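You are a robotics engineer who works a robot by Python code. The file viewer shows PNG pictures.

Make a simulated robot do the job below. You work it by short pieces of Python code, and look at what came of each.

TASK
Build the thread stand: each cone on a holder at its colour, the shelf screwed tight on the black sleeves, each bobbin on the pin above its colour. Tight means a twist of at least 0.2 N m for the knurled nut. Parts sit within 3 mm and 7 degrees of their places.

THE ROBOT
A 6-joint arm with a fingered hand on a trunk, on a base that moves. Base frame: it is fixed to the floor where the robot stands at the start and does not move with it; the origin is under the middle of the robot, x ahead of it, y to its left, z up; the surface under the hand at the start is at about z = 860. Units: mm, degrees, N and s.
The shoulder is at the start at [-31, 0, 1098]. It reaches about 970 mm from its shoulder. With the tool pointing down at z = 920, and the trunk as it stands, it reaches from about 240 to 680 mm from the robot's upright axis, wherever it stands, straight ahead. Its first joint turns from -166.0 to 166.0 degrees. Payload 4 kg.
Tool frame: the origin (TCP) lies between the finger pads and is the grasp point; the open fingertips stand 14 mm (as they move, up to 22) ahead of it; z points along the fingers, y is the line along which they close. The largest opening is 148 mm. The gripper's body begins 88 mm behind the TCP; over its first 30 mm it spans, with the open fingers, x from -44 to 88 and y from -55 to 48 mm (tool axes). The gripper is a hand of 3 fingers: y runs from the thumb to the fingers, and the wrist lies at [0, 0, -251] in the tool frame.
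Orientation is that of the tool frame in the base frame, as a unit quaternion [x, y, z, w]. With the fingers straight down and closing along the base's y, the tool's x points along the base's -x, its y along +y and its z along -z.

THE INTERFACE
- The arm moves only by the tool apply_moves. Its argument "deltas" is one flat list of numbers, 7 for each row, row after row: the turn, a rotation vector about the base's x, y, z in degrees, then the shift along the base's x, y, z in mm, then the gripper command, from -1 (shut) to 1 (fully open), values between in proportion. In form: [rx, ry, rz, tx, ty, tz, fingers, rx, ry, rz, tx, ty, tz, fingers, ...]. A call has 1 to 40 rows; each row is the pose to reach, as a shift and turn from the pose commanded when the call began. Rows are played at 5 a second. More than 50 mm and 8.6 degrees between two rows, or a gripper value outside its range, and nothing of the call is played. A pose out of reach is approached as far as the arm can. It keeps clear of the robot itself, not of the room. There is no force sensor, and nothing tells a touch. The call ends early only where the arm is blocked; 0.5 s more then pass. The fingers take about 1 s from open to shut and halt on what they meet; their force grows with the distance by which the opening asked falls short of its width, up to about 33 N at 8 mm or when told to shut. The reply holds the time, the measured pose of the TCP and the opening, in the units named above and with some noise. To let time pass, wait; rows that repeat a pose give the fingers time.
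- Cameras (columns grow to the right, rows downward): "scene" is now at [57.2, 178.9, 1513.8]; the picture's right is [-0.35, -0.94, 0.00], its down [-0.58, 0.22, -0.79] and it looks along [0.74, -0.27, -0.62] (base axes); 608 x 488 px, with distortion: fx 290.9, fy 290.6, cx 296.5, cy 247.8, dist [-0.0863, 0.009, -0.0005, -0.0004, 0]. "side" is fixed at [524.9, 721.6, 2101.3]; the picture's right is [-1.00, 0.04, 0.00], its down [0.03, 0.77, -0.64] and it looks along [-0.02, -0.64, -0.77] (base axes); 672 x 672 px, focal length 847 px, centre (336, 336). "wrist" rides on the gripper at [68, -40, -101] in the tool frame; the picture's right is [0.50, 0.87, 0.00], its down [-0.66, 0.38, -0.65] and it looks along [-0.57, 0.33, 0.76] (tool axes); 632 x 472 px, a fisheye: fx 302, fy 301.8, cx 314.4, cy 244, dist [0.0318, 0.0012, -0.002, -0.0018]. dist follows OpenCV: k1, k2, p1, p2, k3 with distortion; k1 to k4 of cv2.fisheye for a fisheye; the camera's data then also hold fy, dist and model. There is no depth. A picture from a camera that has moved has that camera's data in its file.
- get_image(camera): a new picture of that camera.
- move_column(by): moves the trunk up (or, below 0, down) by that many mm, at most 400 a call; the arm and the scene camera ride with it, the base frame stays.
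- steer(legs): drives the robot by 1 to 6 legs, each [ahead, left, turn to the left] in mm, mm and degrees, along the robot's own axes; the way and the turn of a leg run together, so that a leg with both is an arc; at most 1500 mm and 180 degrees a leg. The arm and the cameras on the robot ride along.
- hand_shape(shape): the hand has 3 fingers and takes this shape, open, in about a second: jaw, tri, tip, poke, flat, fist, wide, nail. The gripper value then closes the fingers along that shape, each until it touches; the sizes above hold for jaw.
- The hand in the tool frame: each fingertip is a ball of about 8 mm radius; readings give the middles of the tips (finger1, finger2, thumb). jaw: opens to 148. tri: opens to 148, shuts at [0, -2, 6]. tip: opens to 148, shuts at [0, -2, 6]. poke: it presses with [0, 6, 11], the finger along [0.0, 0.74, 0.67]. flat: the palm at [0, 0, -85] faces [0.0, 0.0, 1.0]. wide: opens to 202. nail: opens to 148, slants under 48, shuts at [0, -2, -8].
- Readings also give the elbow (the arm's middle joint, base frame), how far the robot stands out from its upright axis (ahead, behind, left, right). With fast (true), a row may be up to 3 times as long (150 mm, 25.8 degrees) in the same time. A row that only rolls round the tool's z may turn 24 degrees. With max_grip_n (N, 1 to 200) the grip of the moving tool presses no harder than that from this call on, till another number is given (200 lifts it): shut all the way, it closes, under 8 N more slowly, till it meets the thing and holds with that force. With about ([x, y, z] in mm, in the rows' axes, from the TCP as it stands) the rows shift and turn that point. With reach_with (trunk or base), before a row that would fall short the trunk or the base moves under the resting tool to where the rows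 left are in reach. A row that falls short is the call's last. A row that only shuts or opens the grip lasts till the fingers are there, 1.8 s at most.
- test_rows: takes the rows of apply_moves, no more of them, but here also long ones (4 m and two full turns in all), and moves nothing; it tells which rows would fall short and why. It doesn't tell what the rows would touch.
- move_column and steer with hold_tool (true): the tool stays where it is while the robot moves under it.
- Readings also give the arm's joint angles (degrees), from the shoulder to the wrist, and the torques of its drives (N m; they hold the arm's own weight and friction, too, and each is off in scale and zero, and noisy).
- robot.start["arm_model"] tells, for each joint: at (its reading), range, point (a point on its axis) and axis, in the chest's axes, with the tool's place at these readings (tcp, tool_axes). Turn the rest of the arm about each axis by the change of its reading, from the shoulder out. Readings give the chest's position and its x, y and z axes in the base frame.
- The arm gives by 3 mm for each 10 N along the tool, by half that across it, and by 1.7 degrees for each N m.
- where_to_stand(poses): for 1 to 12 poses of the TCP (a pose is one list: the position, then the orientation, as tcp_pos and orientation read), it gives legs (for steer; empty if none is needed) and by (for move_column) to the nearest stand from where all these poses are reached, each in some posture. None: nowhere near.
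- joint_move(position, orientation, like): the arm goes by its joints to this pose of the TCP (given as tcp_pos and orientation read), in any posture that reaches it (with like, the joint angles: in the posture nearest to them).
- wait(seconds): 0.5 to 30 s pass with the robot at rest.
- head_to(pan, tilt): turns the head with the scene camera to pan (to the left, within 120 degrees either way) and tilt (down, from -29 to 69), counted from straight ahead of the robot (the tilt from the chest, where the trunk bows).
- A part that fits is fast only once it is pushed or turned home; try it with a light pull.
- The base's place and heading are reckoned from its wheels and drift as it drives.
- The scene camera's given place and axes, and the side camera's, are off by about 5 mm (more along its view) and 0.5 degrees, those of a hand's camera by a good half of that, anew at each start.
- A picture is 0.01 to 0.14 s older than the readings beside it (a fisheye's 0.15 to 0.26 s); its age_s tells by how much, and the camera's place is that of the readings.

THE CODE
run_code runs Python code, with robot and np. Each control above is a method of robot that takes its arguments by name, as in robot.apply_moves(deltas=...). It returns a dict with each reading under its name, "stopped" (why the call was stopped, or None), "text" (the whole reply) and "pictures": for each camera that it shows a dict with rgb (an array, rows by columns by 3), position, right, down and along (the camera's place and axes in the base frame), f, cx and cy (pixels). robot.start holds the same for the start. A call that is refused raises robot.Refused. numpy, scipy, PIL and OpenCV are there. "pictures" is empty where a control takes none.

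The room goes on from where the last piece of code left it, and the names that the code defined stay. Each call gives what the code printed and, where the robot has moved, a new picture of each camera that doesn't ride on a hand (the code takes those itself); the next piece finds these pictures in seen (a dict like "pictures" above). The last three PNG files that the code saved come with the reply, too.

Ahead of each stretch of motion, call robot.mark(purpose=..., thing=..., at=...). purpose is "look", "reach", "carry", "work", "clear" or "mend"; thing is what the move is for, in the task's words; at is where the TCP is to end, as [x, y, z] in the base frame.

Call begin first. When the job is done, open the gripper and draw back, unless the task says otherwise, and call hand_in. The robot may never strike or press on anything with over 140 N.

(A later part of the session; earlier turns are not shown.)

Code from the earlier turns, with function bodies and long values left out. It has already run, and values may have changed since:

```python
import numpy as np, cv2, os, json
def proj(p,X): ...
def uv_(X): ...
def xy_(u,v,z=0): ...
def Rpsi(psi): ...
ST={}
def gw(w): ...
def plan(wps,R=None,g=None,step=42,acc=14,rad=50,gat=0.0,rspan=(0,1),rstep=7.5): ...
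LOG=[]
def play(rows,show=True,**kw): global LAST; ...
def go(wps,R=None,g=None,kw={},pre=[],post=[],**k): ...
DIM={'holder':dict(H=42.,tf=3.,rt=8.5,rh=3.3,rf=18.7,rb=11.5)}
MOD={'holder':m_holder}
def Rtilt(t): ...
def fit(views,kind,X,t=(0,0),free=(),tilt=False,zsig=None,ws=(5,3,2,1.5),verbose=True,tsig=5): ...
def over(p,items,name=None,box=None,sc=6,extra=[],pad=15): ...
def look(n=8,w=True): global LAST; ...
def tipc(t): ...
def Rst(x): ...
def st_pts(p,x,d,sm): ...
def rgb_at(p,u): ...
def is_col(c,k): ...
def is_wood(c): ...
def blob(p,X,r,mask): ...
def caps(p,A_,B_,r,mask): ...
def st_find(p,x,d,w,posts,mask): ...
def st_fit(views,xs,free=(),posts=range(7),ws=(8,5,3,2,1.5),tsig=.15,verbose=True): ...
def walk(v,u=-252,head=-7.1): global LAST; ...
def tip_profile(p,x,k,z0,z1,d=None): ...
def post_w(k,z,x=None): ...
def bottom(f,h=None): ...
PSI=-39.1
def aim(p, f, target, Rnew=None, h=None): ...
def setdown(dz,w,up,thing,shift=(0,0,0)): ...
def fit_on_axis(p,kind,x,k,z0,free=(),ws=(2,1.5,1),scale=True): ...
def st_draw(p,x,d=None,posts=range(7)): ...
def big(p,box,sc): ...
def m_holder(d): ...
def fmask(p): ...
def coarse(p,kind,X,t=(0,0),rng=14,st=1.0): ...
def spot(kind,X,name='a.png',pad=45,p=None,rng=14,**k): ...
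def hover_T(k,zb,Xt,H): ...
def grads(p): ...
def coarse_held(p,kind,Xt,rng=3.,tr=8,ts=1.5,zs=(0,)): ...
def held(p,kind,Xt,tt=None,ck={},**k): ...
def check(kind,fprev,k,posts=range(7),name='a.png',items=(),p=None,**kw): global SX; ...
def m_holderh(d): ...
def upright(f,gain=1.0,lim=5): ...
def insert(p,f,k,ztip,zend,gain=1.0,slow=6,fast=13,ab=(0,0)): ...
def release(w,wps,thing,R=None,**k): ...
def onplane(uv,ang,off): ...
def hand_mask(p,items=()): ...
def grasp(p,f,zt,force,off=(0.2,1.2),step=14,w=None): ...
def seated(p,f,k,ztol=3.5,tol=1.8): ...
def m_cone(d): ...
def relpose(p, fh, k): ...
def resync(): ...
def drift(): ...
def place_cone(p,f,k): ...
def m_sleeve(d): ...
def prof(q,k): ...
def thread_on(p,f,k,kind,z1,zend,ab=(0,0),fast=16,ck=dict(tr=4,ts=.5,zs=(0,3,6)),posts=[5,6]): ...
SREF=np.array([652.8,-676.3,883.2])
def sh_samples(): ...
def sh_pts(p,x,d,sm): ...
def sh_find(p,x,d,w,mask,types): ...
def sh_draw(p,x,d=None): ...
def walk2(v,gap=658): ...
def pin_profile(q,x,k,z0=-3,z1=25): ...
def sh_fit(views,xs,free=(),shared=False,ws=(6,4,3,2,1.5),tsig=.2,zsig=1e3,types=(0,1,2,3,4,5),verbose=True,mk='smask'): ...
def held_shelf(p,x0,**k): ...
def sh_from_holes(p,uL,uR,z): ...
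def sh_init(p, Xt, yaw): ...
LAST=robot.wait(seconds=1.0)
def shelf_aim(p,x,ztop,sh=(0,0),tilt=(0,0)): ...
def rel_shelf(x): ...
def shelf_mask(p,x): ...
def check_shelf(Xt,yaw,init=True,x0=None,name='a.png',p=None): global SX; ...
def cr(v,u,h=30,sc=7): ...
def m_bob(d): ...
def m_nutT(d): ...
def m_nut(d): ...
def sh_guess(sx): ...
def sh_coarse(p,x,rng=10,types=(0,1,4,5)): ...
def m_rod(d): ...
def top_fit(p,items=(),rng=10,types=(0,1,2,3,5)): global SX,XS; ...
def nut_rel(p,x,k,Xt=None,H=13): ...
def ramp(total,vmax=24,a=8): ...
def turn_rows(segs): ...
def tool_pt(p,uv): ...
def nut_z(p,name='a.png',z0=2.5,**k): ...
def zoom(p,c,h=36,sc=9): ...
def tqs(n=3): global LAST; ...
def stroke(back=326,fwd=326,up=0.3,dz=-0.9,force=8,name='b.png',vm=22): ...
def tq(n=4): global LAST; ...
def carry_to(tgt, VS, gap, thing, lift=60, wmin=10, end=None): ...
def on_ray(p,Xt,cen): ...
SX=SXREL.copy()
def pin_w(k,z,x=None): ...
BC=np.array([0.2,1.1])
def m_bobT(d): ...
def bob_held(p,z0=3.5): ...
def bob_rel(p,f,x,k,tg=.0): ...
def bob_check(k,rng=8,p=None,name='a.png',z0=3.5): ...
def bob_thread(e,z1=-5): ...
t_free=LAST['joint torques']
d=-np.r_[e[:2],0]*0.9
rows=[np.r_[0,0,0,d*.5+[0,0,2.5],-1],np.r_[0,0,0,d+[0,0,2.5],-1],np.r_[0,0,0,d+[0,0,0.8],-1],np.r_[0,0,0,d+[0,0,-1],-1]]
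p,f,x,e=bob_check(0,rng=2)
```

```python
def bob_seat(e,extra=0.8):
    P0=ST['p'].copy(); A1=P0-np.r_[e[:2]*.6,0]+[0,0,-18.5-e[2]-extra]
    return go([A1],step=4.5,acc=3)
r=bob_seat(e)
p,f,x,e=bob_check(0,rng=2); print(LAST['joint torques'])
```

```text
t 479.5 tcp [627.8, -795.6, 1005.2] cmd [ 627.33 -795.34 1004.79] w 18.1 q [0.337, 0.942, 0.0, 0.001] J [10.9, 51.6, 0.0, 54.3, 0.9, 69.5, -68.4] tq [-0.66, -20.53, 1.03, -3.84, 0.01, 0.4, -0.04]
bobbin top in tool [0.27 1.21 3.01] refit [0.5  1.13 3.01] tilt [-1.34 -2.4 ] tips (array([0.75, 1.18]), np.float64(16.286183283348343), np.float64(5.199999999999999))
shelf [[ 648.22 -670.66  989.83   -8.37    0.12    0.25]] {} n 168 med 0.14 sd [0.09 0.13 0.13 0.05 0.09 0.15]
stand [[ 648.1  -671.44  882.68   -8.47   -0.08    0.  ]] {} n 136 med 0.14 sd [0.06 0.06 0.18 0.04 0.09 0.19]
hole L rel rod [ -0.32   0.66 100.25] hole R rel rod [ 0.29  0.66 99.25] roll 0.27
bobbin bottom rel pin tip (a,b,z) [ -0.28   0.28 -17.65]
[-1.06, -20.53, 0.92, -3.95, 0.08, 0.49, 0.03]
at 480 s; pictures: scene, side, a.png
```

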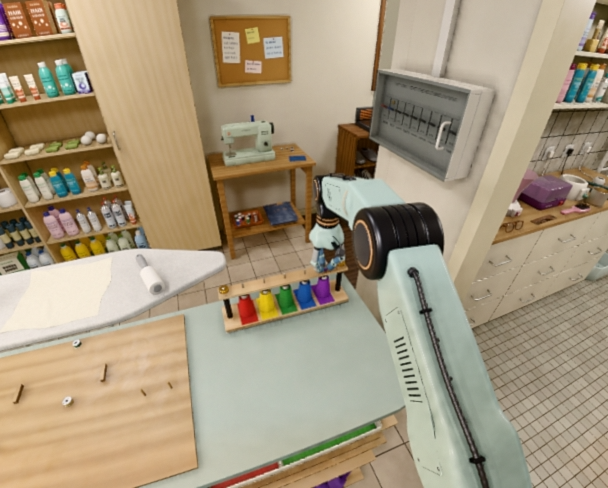

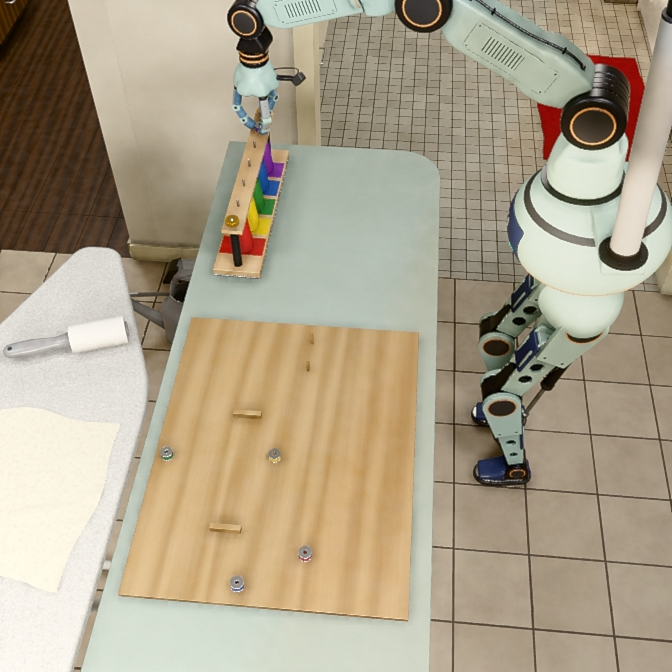

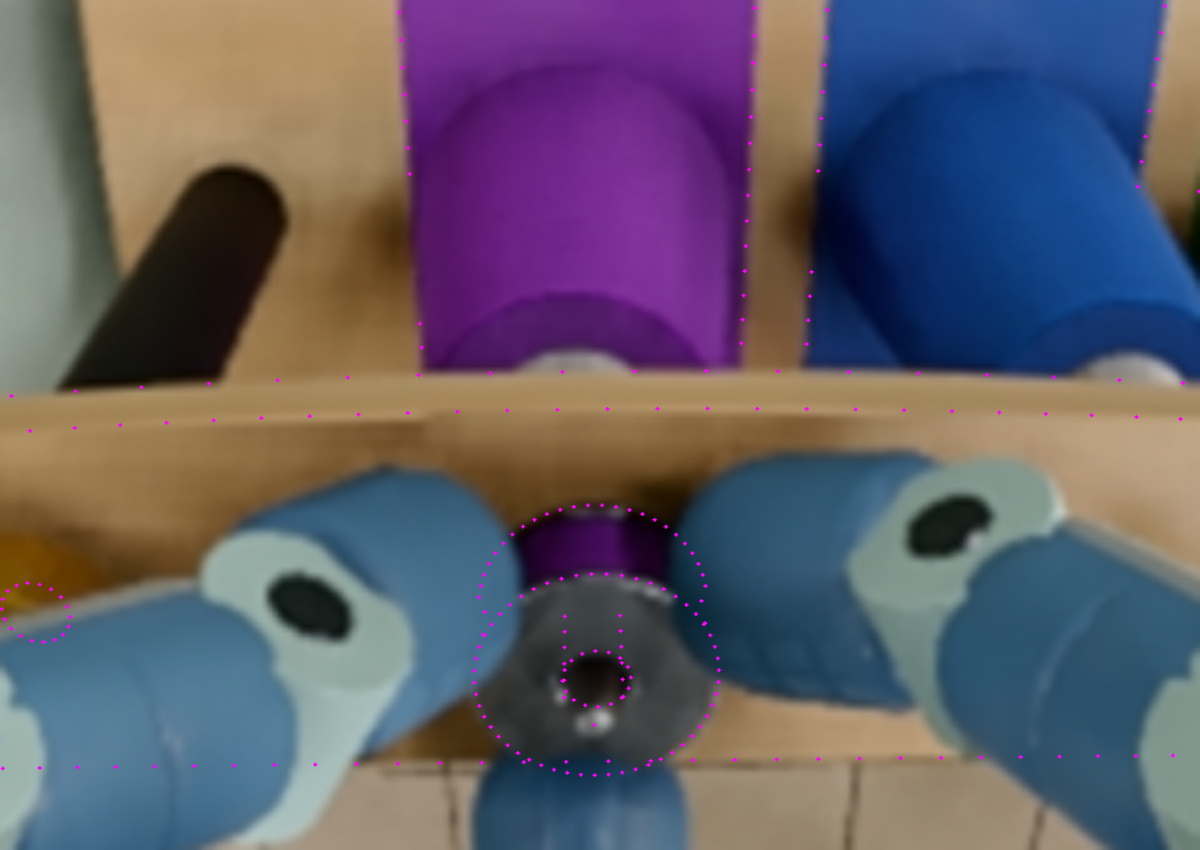

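```python
def bob_seatz(p,x,k):
    # height of a free bobbin's top above the shelf, taking it to be on pin k
    p['mask']=fmask(p); X=pin_w(k,12,x)
    f=fit([p],'bobT',coarse(p,'bobT',X,rng=2,st=.5),zsig=.05,ws=(2,1.5),verbose=False)
    c=np.array(p['position']); d=f['X']-c; s=((X-c)[:2]@d[:2])/(d[:2]@d[:2]); Q=c+s*d
    o=Rst(x).T@(Q-pin_w(k,0,x)); print('bobbin',k,'top rel pin base',o,'n',len(f['F'][0][0])); return f
def leave(thing,k):
    r=release(29,[ST['p']+[0,0,42]],thing,R=Rpsi(PSI),step=18,acc=7)
    p=look(); x,E=top_fit(p,[],rng=2); f=bob_seatz(p,x,k); over(p,[f],'b.png',box=(200,90,440,260),sc=4); return p,x
p,x=leave('purple bobbin',0); PP1=p; SHREL=x.copy(); SXREL=SX.copy()
def to_bob(Xb,thing,VS=None,gap=657,psi=0):
    robot.mark(purpose='reach',thing=thing,at=[float(Xb[0]),float(Xb[1]),885.])
    if VS is not None: walk2(VS,gap=gap)
    b=np.array(LAST['robot x, y, heading']); print('radius',np.linalg.norm(Xb[:2]-b[:2]))
    P0=ST['p'].copy(); T=np.r_[Xb[:2],922.]; d=(T-P0)[:2]; L=np.linalg.norm(d); d/=L
    W=[T+np.r_[-d*35,60],T]
    if uv_(P0)[1]<-380: # still over the stand: keep the height until clear of it
        W=[P0+np.r_[d*min(L*.5,max(120,(-380-uv_(P0)[1])*.8)),2]]+W
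    r=go(W,Rpsi(PSI+psi),g=gw(34),step=45,acc=12,rad=55)
    if r is None: return None,None
    return spot('bob',Xb,zsig=.01,ws=(3,2,1.5),pad=90)
p,f=to_bob(np.r_[603,-45,882.5]+drift()-[0,3,0],'yellow bobbin',VS=-372)
```

```text
t 482.2 tcp [627.9, -794.8, 1048.0] cmd [ 627.33 -795.34 1046.79] w 29.8 q [0.337, 0.942, 0.001, 0.002] J [11.0, 49.5, 0.0, 51.2, 0.9, 74.7, -68.4] tq [-0.03, -20.17, 0.85, -5.11, -0.07, 0.16, 0.01]
shelf [[ 647.06 -670.56  990.14   -8.49    0.04    0.39]] {} n 224 med 0.16 sd [0.06 0.06 0.14 0.02 0.07 0.19]
stand [[ 646.97 -671.09  882.69   -8.52    0.06   -0.01]] {} n 138 med 0.12 sd [0.07 0.07 0.24 0.04 0.1  0.19]
hole L rel rod [-0.12  0.63 99.83] hole R rel rod [  0.06   0.63 100.28] roll 0.4
bobbin 0 top rel pin base [ 0.01  0.01 10.88] n 69
leg [2.8, 264.4, -0.3] t 485.8 base [  30.1 -332.6   -6.6] [-256.49 -367.12] stopped None
tcp [659.2, -529.4, 1047.4] cmd [ 665.83 -530.92 1046.79]
radius 636.8322038591847
t 489.4 tcp [595.7, -44.2, 922.0] cmd [597.17 -42.79 922.  ] w 33.9 q [0.336, 0.942, 0.0, 0.001] J [-33.1, 53.5, 0.0, 66.4, -3.1, 56.2, -22.5] tq [-1.45, -19.89, 0.82, -4.42, 0.03, 0.1, 0.0]
bob X [593.58 -42.11 882.5 ] t [ 0. -0.] {} n 94 med 0.27 sd [0.04 0.04 0.01 0.   0.  ]
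 rel tool [ -2.06   2.31 -39.82]
at 490 s; pictures: scene, side, b.png, a.png
```

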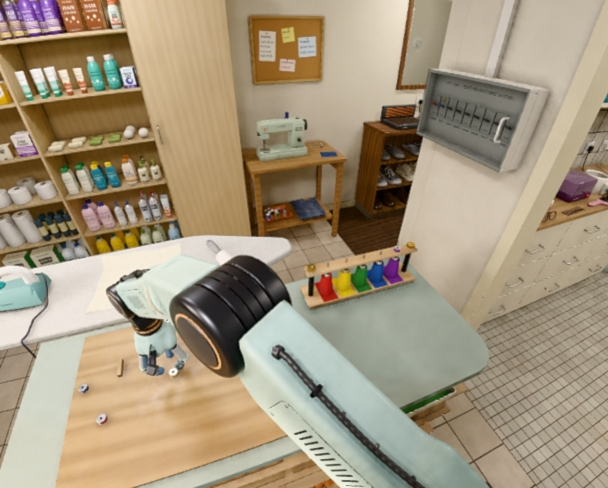

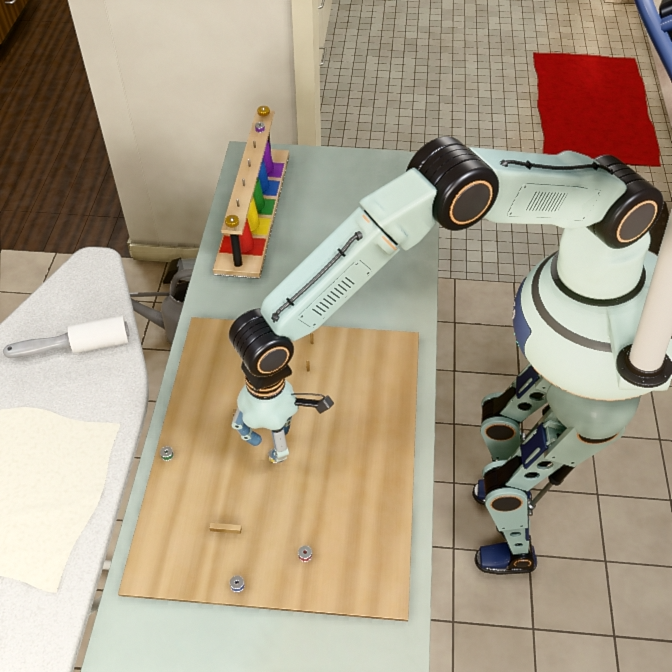

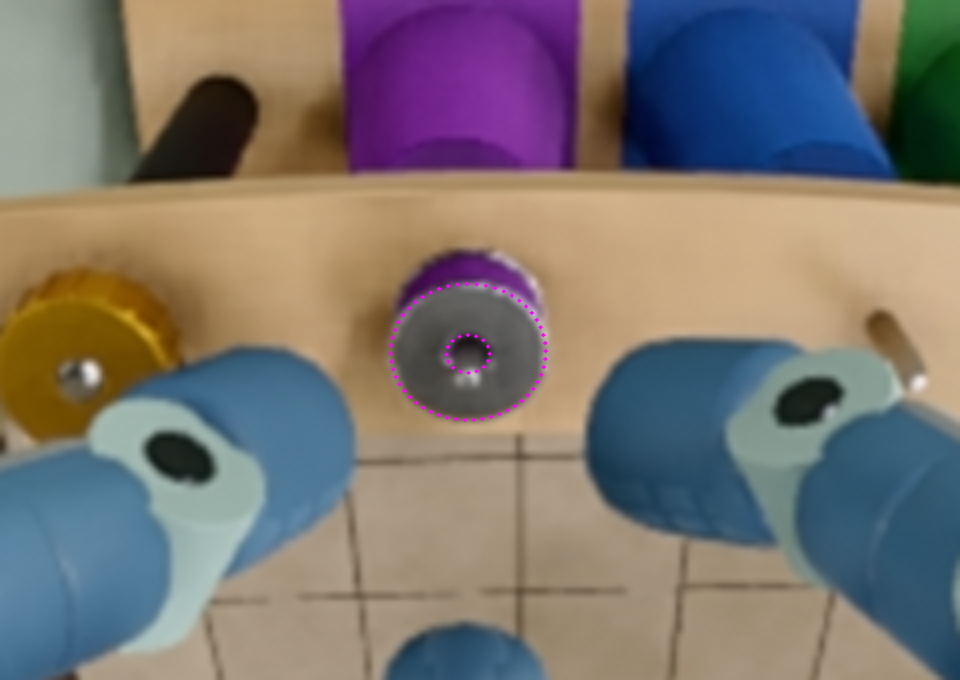

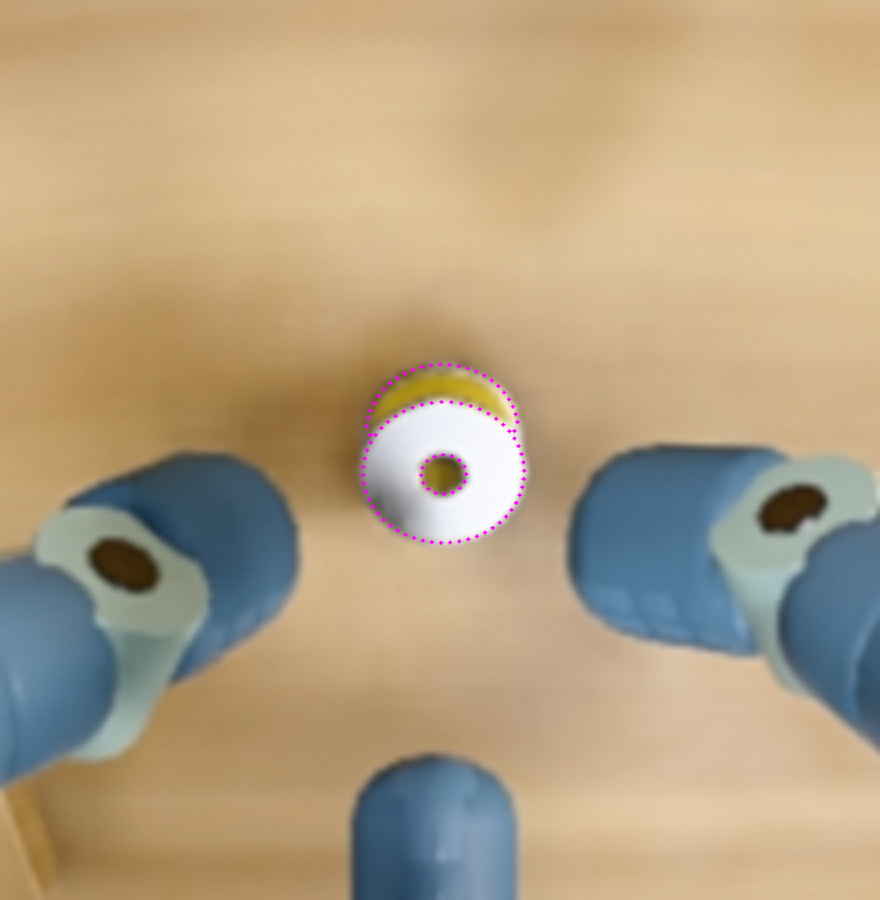

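```python
def fetch(p,f,k,thing,VS=None,gap=659,zt=2.2):
    r=grasp(p,f,zt,8,off=BC,step=11)
    if not 15<LAST['width']<22: print('PROBLEM width'); return None
    tgt=pin_w(k,18.5+20+12+3.5)
    robot.mark(purpose='carry',thing=thing,at=[float(a) for a in pin_w(k,15)])
    P0=ST['p'].copy(); b=np.array(LAST['robot x, y, heading'])
    if VS is None: T=tgt
    else:
        du,dv=uv_(SX[:3])-uv_(SREF); bu,bv=uv_(b); tu,tv=uv_(tgt); T=np.array(xy_(tu+(bu-(uv_(SREF)[0]-gap+du)),tv+(bv-(VS+dv)),tgt[2]+3))
    print('radius',np.linalg.norm(T[:2]-b[:2]))
    W=[P0+[0,0,70]]; L=np.linalg.norm((T-P0)[:2])
    if VS is None: W.append(np.r_[(P0*.55+T*.45)[:2]+[-8,0],T[2]+6])
    r=go(W+[T],Rpsi(PSI),step=42,acc=8,rad=55,rspan=(.12,.9))
    if r is None or LAST['width']<15: print('PROBLEM'); return None
    if VS is not None: walk2(VS,gap=gap)
    return bob_check(k,rng=10)
p,f,x,e=fetch(p,f,3,'yellow bobbin')
```

```text
t 492.8 tcp [594.2, -41.9, 884.7] cmd [594.56 -41.45 884.38] w 19.1 q [0.336, 0.942, 0.0, 0.001] J [-33.2, 56.9, 0.0, 66.4, -3.2, 52.8, -22.1] tq [-2.42, -20.89, 0.85, -3.96, -0.06, 0.09, 0.01]
 tips [[13.6, 7.0, 5.3], [-14.4, 8.8, 5.4], [-0.1, -17.3, 5.2]] (array([-0.96, -0.8 ]), np.float64(16.518889907369964), np.float64(5.3))
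radius 684.5857034784705
t 497.4 tcp [655.5, -610.9, 1043.8] cmd [ 656.2  -609.29 1044.21] w 19.4 q [0.335, 0.942, -0.002, 0.0] J [17.4, 57.2, 0.0, 36.9, 1.2, 81.5, -74.7] tq [-0.08, -21.97, 0.95, -4.36, -0.16, 0.06, 0.05]
bobbin top in tool [-0.82 -0.69  1.31] refit [-0.74 -0.59  1.3 ] tilt [-2.47 -0.2 ] tips (array([-1.16, -1.33]), np.float64(16.007567902421478), np.float64(5.533333333333332))
shelf [[ 646.02 -669.09  990.32   -8.33   -0.03    0.45]] {} n 258 med 0.16 sd [0.04 0.04 0.1  0.02 0.05 0.16]
stand [[ 646.12 -669.79  882.94   -8.37   -0.02   -0.01]] {} n 146 med 0.07 sd [0.05 0.06 0.17 0.03 0.09 0.19]
hole L rel rod [-0.37  0.64 99.74] hole R rel rod [ -0.11   0.64 100.22] roll 0.45
bobbin bottom rel pin tip (a,b,z) [ 1.9  -2.91 22.03]
at 498 s; pictures: scene, side, a.png
```

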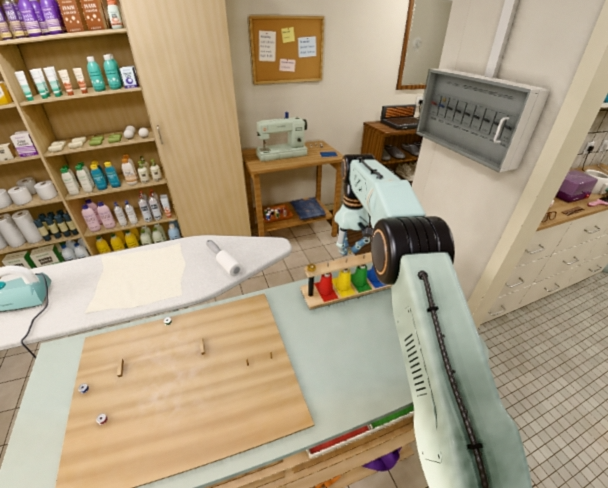

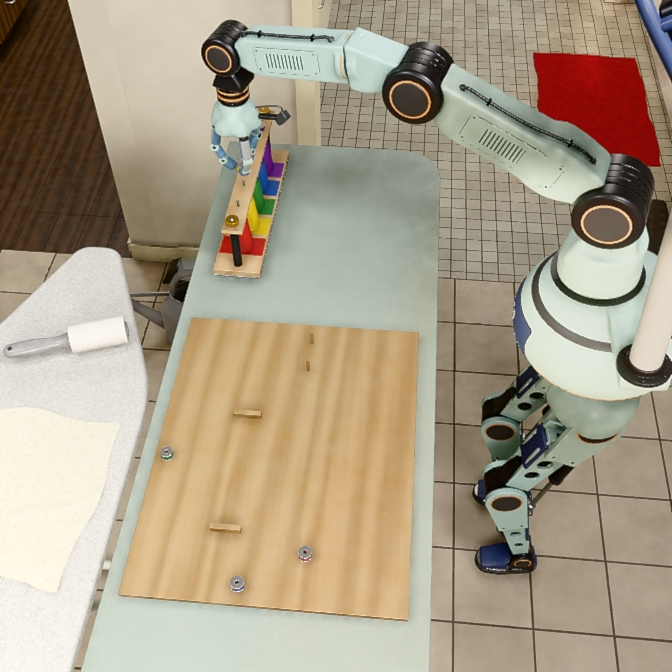

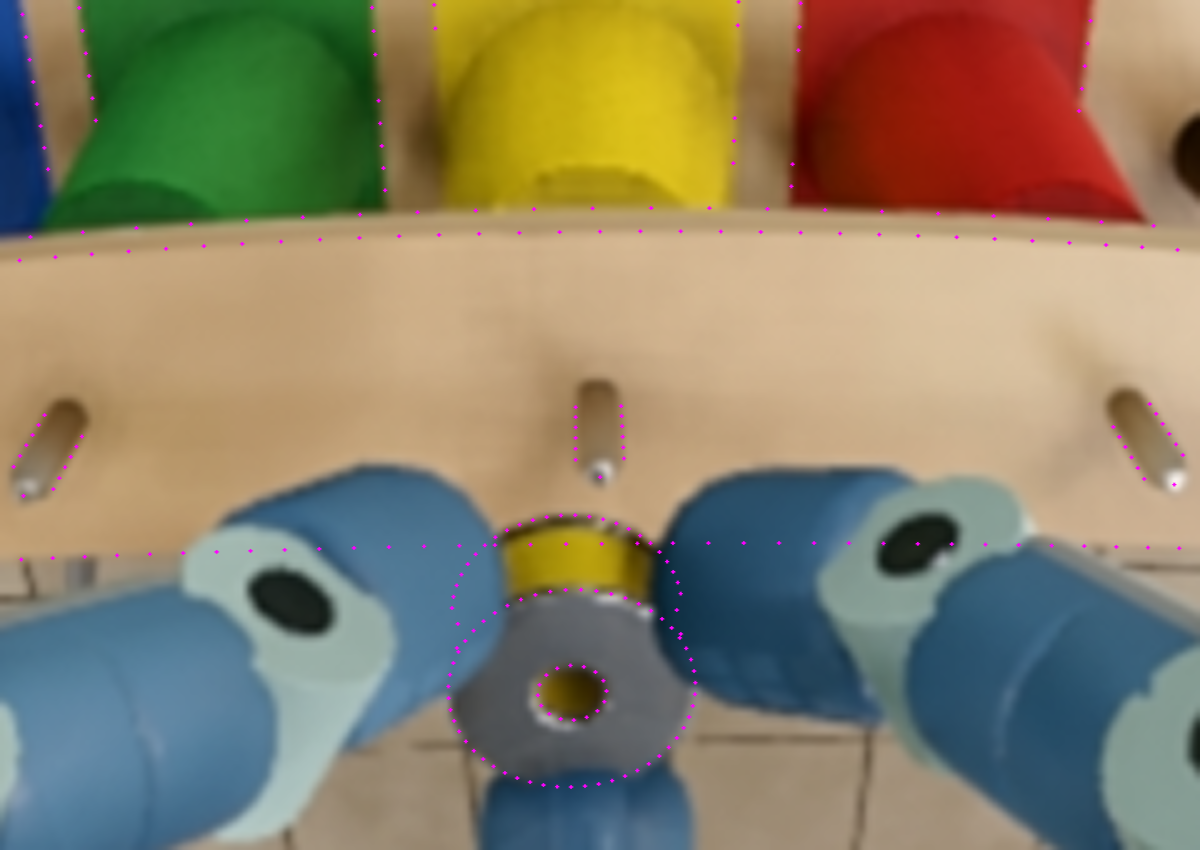

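```python
CD=np.array([68,-40.])/np.hypot(68,40)
def set_bc(p):
    global BC
    tp=np.mean([LOG[-1]['fingertips'],LOG[-2]['fingertips'],p['tips']],0); BC=tipc(tp)[0]-1.15*CD; print('BC',BC)
def bob_hover(e,z=1.5):
    P0=ST['p'].copy(); A0=P0-e+[0,0,z]
    return go([A0+[0,0,min(10,max(1,(e[2]-z)*.45))],A0],Rpsi(PSI),step=9,acc=5,rad=5)
set_bc(p); f=bob_held(p); e=bob_rel(p,f,x,3)
r=bob_hover(e)
p,f,x,e=bob_check(3,rng=2); print(LAST['joint torques'])
```

```text
BC [-1.91 -0.48]
bobbin top in tool [-1.73 -0.15  2.64] refit [-1.55 -0.24  2.63] tilt [-2.7   0.31] tips (array([-1.16, -1.33]), np.float64(16.007567902421478), np.float64(5.533333333333332))
bobbin bottom rel pin tip (a,b,z) [ 2.95 -2.91 20.69]
t 499.3 tcp [653.3, -606.6, 1023.7] cmd [ 653.71 -605.99 1025.01] w 19.1 q [0.335, 0.942, -0.002, 0.0] J [17.2, 56.5, 0.0, 41.4, 1.2, 77.7, -74.6] tq [0.33, -21.56, 0.86, -4.84, -0.03, 0.05, -0.02]
bobbin top in tool [-1.82 -0.31  2.55] refit [-1.77 -0.31  2.54] tilt [-3.54  1.19] tips (array([-1.11, -1.3 ]), np.float64(16.035429419815), np.float64(5.233333333333333))
shelf [[ 645.85 -669.04  990.26   -8.48    0.03    0.34]] {} n 216 med 0.17 sd [0.05 0.06 0.1  0.03 0.05 0.19]
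stand [[ 645.82 -669.63  882.94   -8.58   -0.06    0.03]] {} n 147 med 0.09 sd [0.05 0.05 0.16 0.03 0.08 0.19]
hole L rel rod [ -0.44   0.48 100.05] hole R rel rod [ 0.17  0.48 99.78] roll 0.32
bobbin bottom rel pin tip (a,b,z) [ 0.37 -0.18  1.77]
[0.05, -21.67, 1.18, -4.71, -0.08, 0.12, 0.01]
at 500 s; pictures: scene, side, a.png
```

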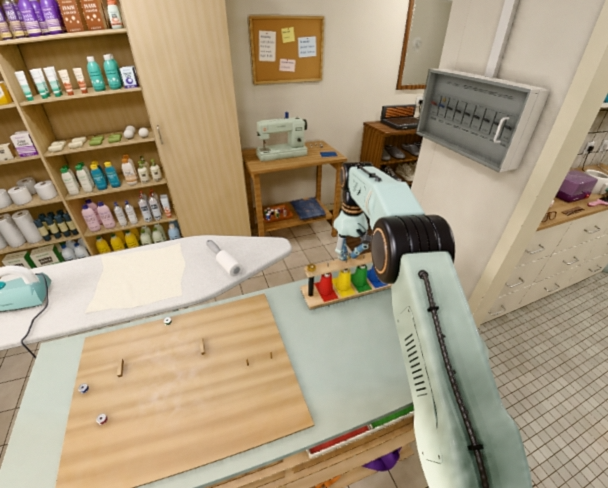

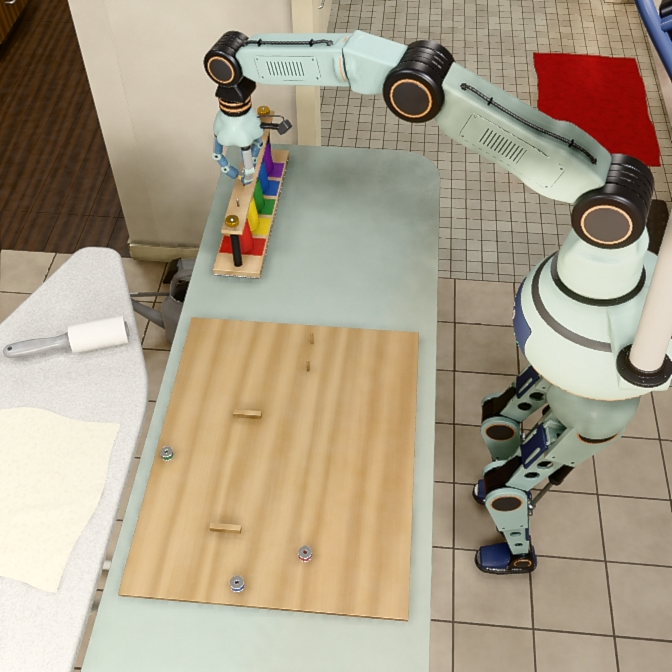

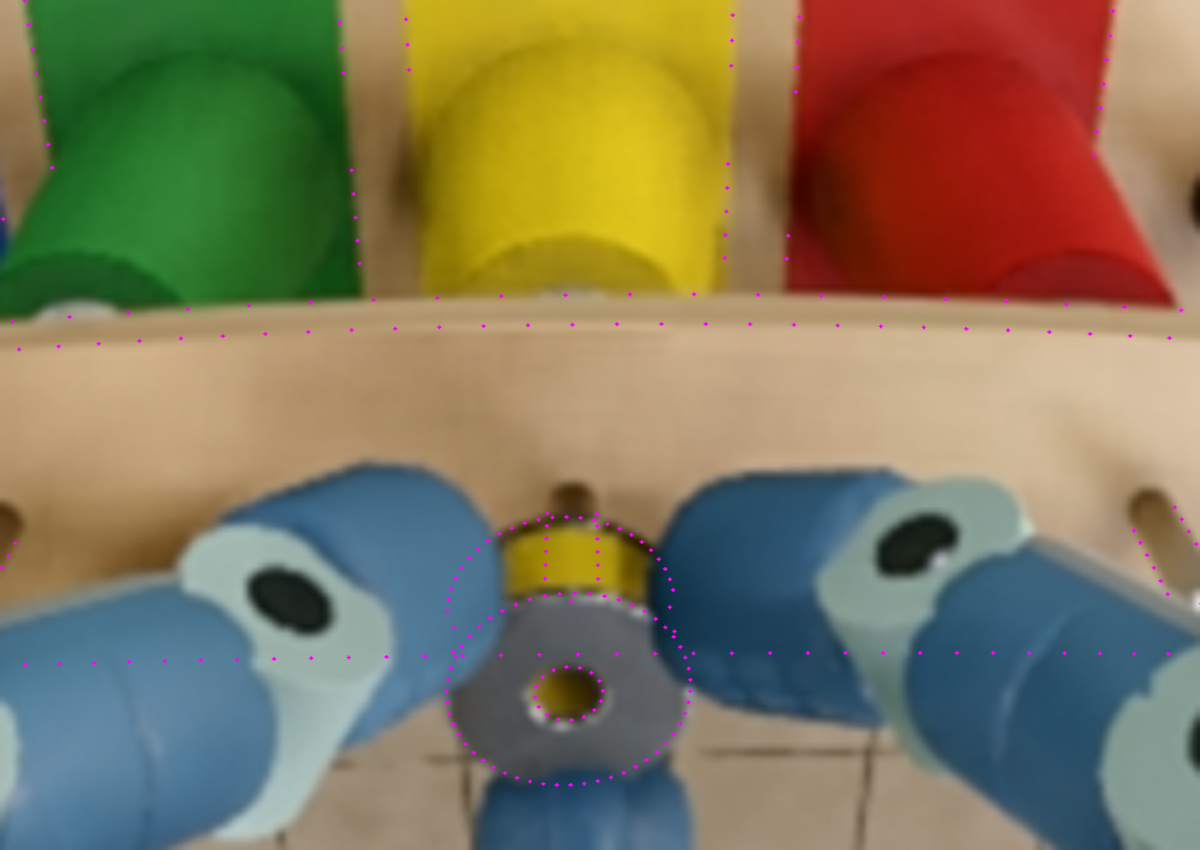

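```python
def bob_down(p,f,x,k,tg=.7):
    e=bob_rel(p,f,x,k,tg); t0=LAST['joint torques'][1]; d=-np.r_[e[:2],0]*.9; z1=-(e[2]+5.5); n=int(np.ceil((-z1-1)/2.5))
    rows=[np.r_[0,0,0,d+[0,0,-1],-1]]+[np.r_[0,0,0,d+[0,0,-1+(z1+1)*(i+1)/n],-1] for i in range(n)]
    r=play(rows); load=(r['joint torques'][1]-t0)/.66; print('load N',round(load,1))
    if load>2.3: return False,bob_check(k,rng=2)
    r=go([ST['p']+[0,0,-13.0-0.9]],step=4.5,acc=3); print('load N',round((r['joint torques'][1]-t0)/.66,1))
    return True,bob_check(k,rng=2)
ok,(p,f,x,e)=bob_down(p,f,x,3); print(ok,LAST['joint torques'])
```

```text
bobbin bottom rel pin tip (a,b,z) [ 0.28 -0.72  1.78]
t 501.0 tcp [653.2, -605.1, 1019.1] cmd [ 653.56 -605.31 1017.73] w 19.4 q [0.335, 0.942, -0.002, 0.0] J [17.1, 56.4, 0.0, 42.6, 1.2, 76.5, -74.6] tq [0.2, -20.75, 0.74, -3.93, -0.16, 0.32, 0.01]
load N 1.4
t 502.3 tcp [653.6, -606.2, 1003.1] cmd [ 653.56 -605.31 1003.83] w 19.4 q [0.335, 0.942, -0.002, 0.0] J [17.1, 57.3, 0.0, 43.3, 1.2, 75.0, -74.5] tq [0.22, -21.66, 0.83, -4.6, -0.14, 0.08, 0.01]
load N 0.0
bobbin top in tool [-2.07 -0.76  2.25] refit [-2.16 -0.7   2.25] tilt [-3.96 -0.69] tips (array([-2.19, -1.35]), np.float64(16.084470169006124), np.float64(5.533333333333334))
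shelf [[ 646.16 -669.24  990.34   -8.42   -0.1     0.42]] {} n 195 med 0.16 sd [0.06 0.18 0.11 0.04 0.06 0.17]
stand [[ 646.23 -669.98  883.06   -8.46   -0.13    0.05]] {} n 153 med 0.09 sd [0.05 0.05 0.14 0.03 0.08 0.18]
hole L rel rod [-0.41  0.47 99.79] hole R rel rod [-0.17  0.47 99.96] roll 0.37
bobbin bottom rel pin tip (a,b,z) [  0.21  -0.23 -18.68]
True [0.08, -21.72, 0.73, -4.66, -0.12, 0.11, -0.02]
at 503 s; pictures: scene, side, a.png
```

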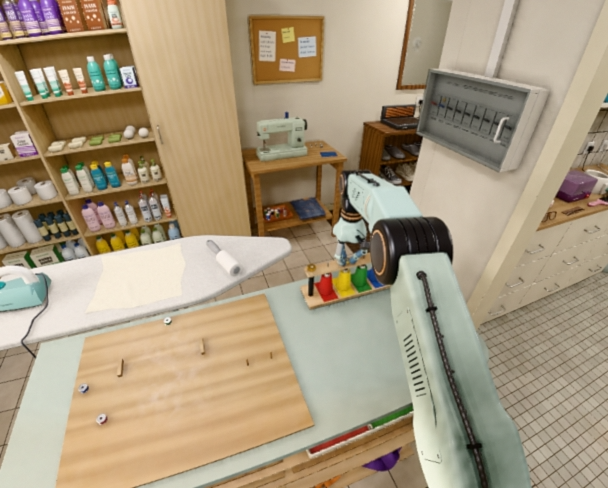

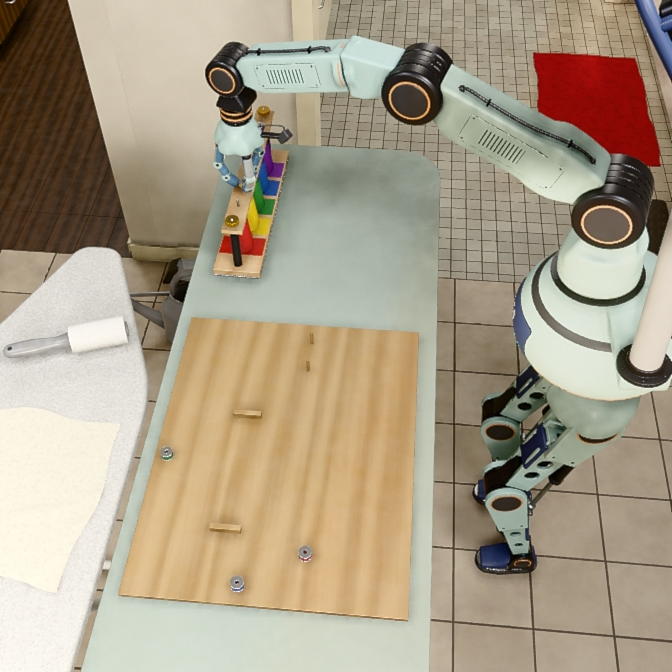

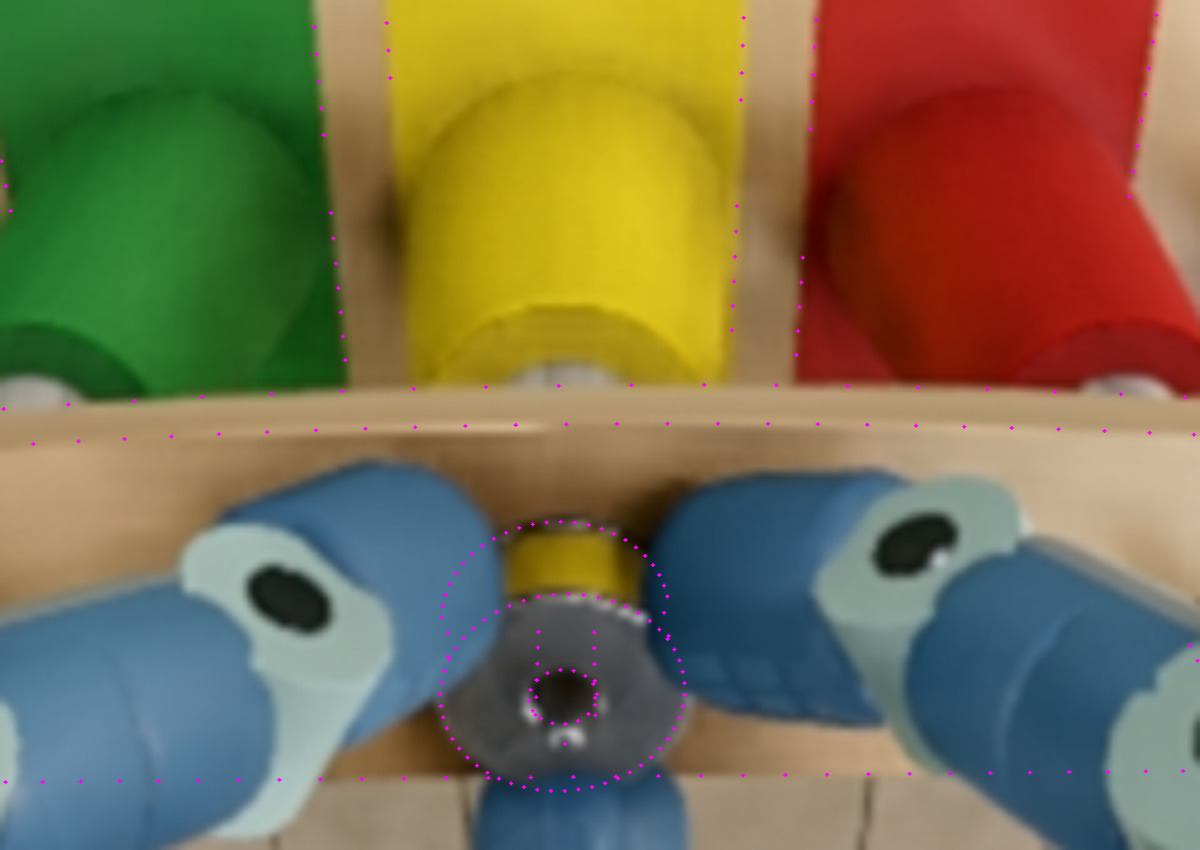

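```python
p,x=leave('yellow bobbin',3); PY1=p; SHREL=x.copy(); SXREL=SX.copy(); BC=np.array([0.1,0.7])
p,f=to_bob(np.r_[547,136,882.5],'red bobbin')
```

```text
t 505.0 tcp [654.1, -605.9, 1046.3] cmd [ 653.56 -605.31 1045.83] w 27.5 q [0.335, 0.942, -0.002, 0.0] J [17.2, 55.9, 0.0, 39.1, 1.2, 80.6, -74.5] tq [-0.09, -21.03, 0.72, -4.84, -0.07, 0.14, 0.01]
shelf [[ 646.18 -668.57  989.36   -8.41    0.06    0.38]] {} n 243 med 0.17 sd [0.04 0.05 0.11 0.02 0.05 0.17]
stand [[ 646.21 -669.11  882.01   -8.47    0.01    0.01]] {} n 143 med 0.08 sd [0.05 0.06 0.18 0.03 0.09 0.19]
hole L rel rod [-0.37  0.54 99.95] hole R rel rod [ 0.01  0.54 99.94] roll 0.38
bobbin 3 top rel pin base [-0.01 -0.49 11.12] n 69
radius 697.3474600226202
t 510.2 tcp [546.4, 134.4, 921.3] cmd [547. 136. 922.] w 32.0 q [0.335, 0.942, -0.002, 0.0] J [-48.2, 67.7, 0.0, 38.5, -3.7, 71.0, -7.9] tq [-2.96, -22.96, 0.81, -4.68, 0.0, 0.07, 0.02]
bob X [547.17 138.61 882.5 ] t [ 0. -0.] {} n 96 med 0.41 sd [0.05 0.05 0.01 0.   0.  ]
 rel tool [  0.1    2.62 -40.92]
at 511 s; pictures: scene, side, b.png, a.png
```

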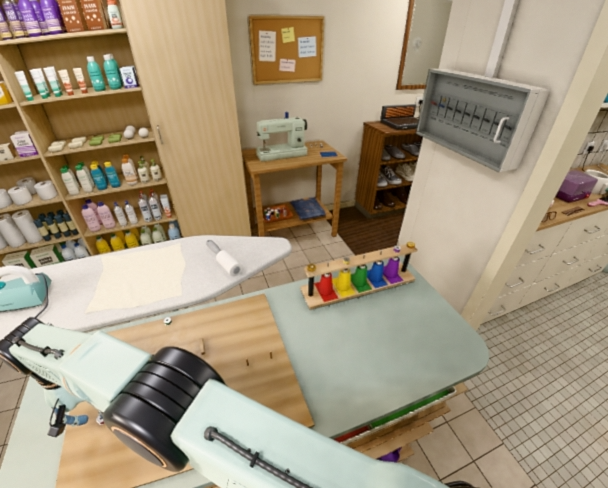

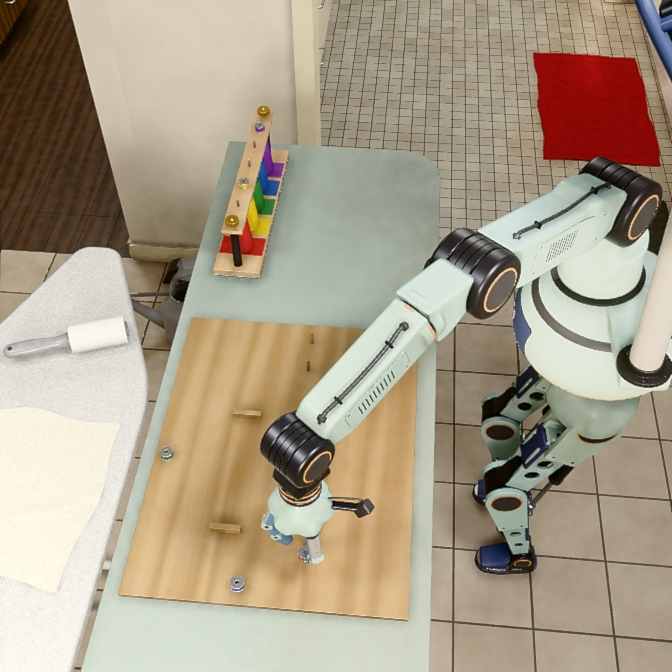

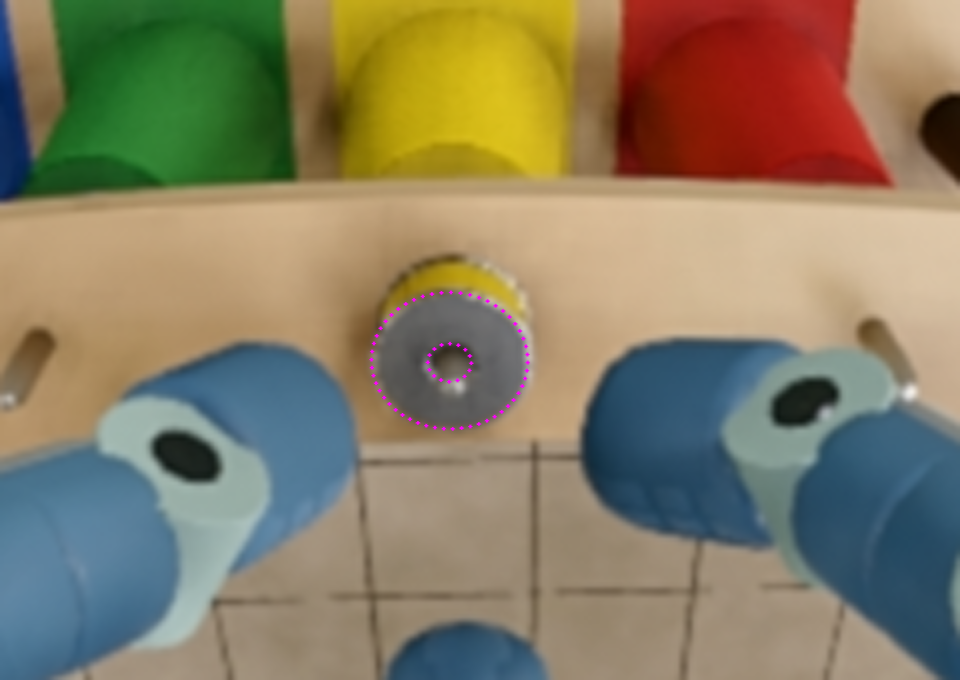

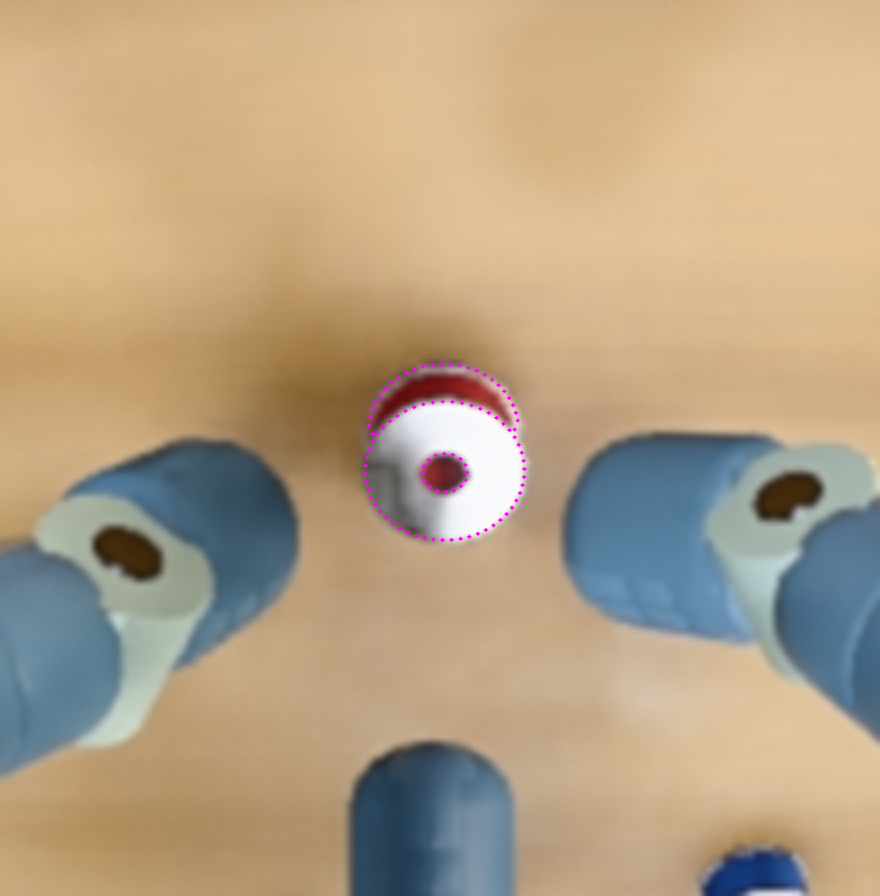

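```python
print(p['T'],LAST['tcp_pos'],ST['p'])
def zt_for(p,f,zc=884.6): return zc-ST['p'][2]+p['T'][2]-f['X'][2]
p,f,x,e=fetch(p,f,4,'red bobbin',zt=zt_for(p,f))
set_bc(p); f=bob_held(p); e=bob_rel(p,f,x,4,.7)
```

```text
[547.07 135.99 923.42] [546.4, 134.4, 921.4] [547. 136. 922.]
t 513.4 tcp [545.8, 137.8, 884.8] cmd [546.73 138.02 884.6 ] w 14.9 q [0.335, 0.942, -0.002, 0.0] J [-48.2, 71.5, 0.0, 37.0, -3.8, 68.7, -7.7] tq [-3.06, -22.42, 0.98, -4.93, -0.07, 0.1, 0.0]
 tips [[14.8, 8.0, 5.1], [-15.0, 8.5, 6.6], [0.3, -15.7, 6.0]] (array([-0.22,  0.91]), np.float64(16.614011782415094), np.float64(5.8999999999999995))
PROBLEM width
Traceback (most recent call last):
  File "code143", line 3, in <module>
    p,f,x,e=fetch(p,f,4,'red bobbin',zt=zt_for(p,f))
    ^^^^^^^
TypeError: cannot unpack non-iterable NoneType object
at 513 s; pictures: scene, side
```

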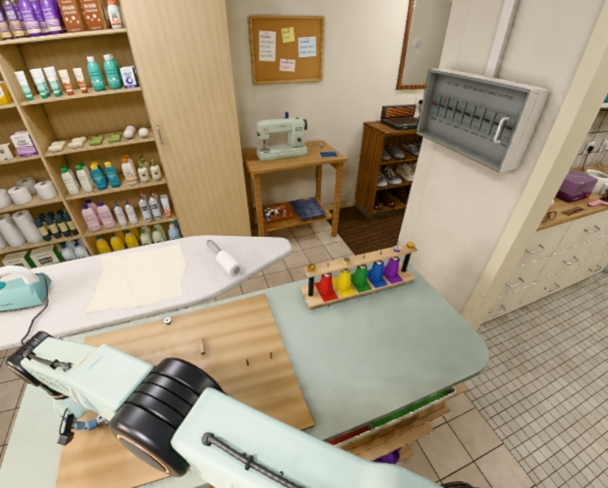

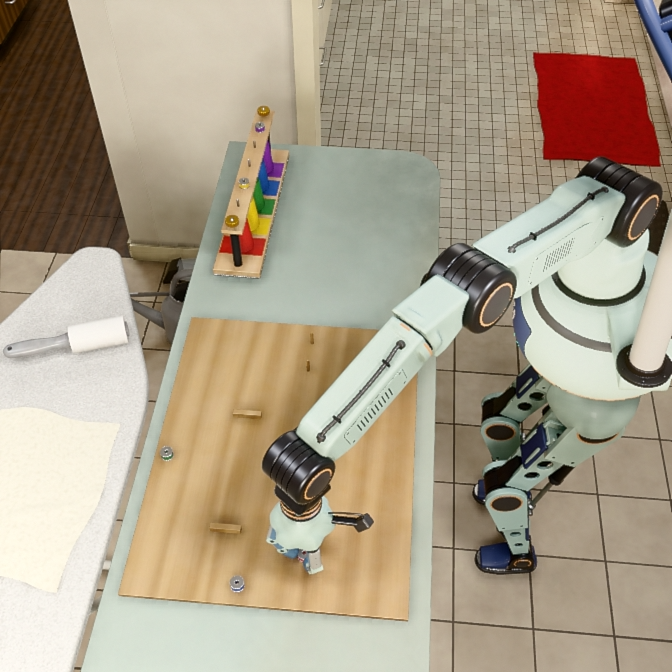

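```python
p=look(w=False); f=bob_held(p); over(p,[f],'a.png',box=(240,150,400,280),sc=6); print(LAST['width'])
```

```text
bobbin top in tool [0.44 1.25 1.62] refit [0.27 1.31 1.63] tilt [-1.43 -1.82] tips (array([-0.22,  0.91]), np.float64(16.614011782415094), np.float64(5.8999999999999995))
14.9
at 513 s; pictures: a.png
```

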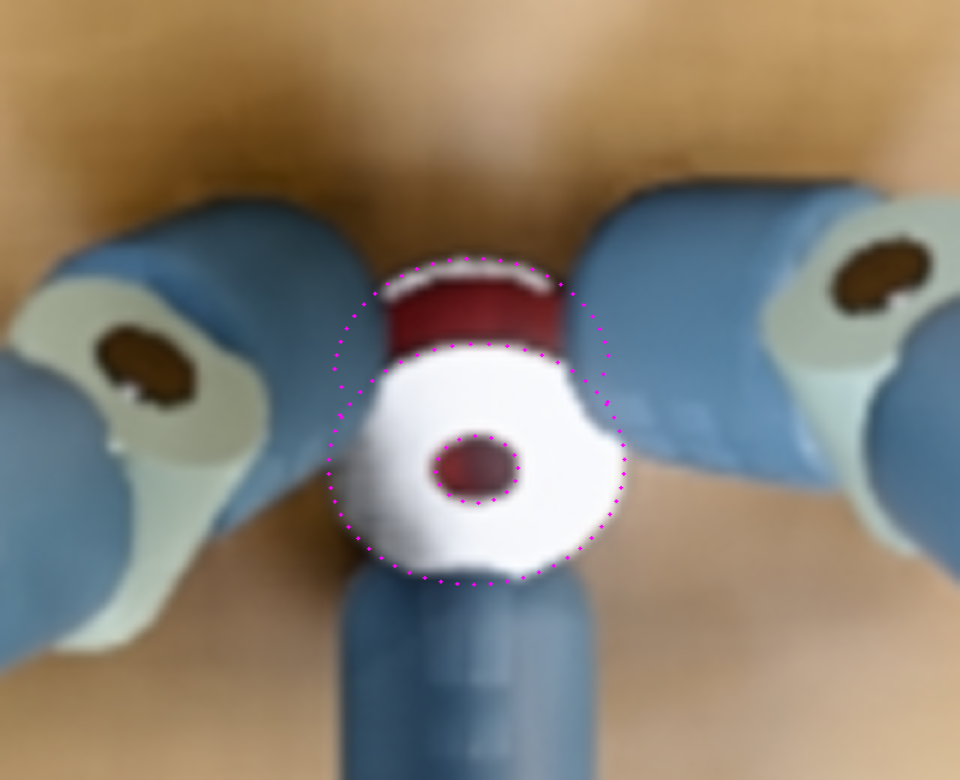

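```python
def bring(k,thing,VS=None,gap=659):
    tgt=pin_w(k,18.5+20+12+3.5)
    robot.mark(purpose='carry',thing=thing,at=[float(a) for a in pin_w(k,15)])
    P0=ST['p'].copy(); b=np.array(LAST['robot x, y, heading'])
    if VS is None: T=tgt
    else:
        du,dv=uv_(SX[:3])-uv_(SREF); bu,bv=uv_(b); tu,tv=uv_(tgt); T=np.array(xy_(tu+(bu-(uv_(SREF)[0]-gap+du)),tv+(bv-(VS+dv)),tgt[2]+3))
    print('radius',np.linalg.norm(T[:2]-b[:2]))
    W=[P0+[0,0,70]]
    if VS is None: W.append(np.r_[(P0*.5+T*.5)[:2]+[-8,0],T[2]+6])
    r=go(W+[T],Rpsi(PSI),step=42,acc=8,rad=55,rspan=(.12,.9))
    if r is None or LAST['width']<11: print('PROBLEM'); return None
    if VS is not None: walk2(VS,gap=gap)
    p=look(); set_bc(p)
    return bob_check(k,rng=10,p=p)
p,f,x,e=bring(4,'red bobbin')
```

```text
radius 669.1592673778472
t 518.5 tcp [664.9, -547.5, 1042.6] cmd [ 664.32 -545.91 1043.37] w 15.3 q [0.335, 0.942, -0.002, 0.0] J [12.2, 52.5, 0.0, 46.2, 0.8, 76.9, -69.5] tq [-0.55, -21.54, 1.02, -4.65, -0.19, 0.08, 0.01]
BC [-0.89  2.04]
bobbin top in tool [-0.62  2.47  2.2 ] refit [-0.45  2.45  2.19] tilt [-2.85 -0.92] tips (array([0.26, 1.73]), np.float64(15.830417662287829), np.float64(5.533333333333334))
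shelf [[ 646.88 -667.95  983.28   -8.42    0.14    0.03]] {} n 152 med 0.2 sd [0.1  0.1  0.28 0.07 0.19 0.28]
stand [[ 646.96 -668.73  883.7    -8.49   -0.06    0.03]] {} n 137 med 0.06 sd [0.06 0.08 0.21 0.04 0.09 0.19]
hole L rel rod [-0.48  0.67 92.79] hole R rel rod [-0.02  0.68 91.57] roll 0.03
bobbin bottom rel pin tip (a,b,z) [ 2.    1.45 27.45]
at 519 s; pictures: scene, side, a.png
```

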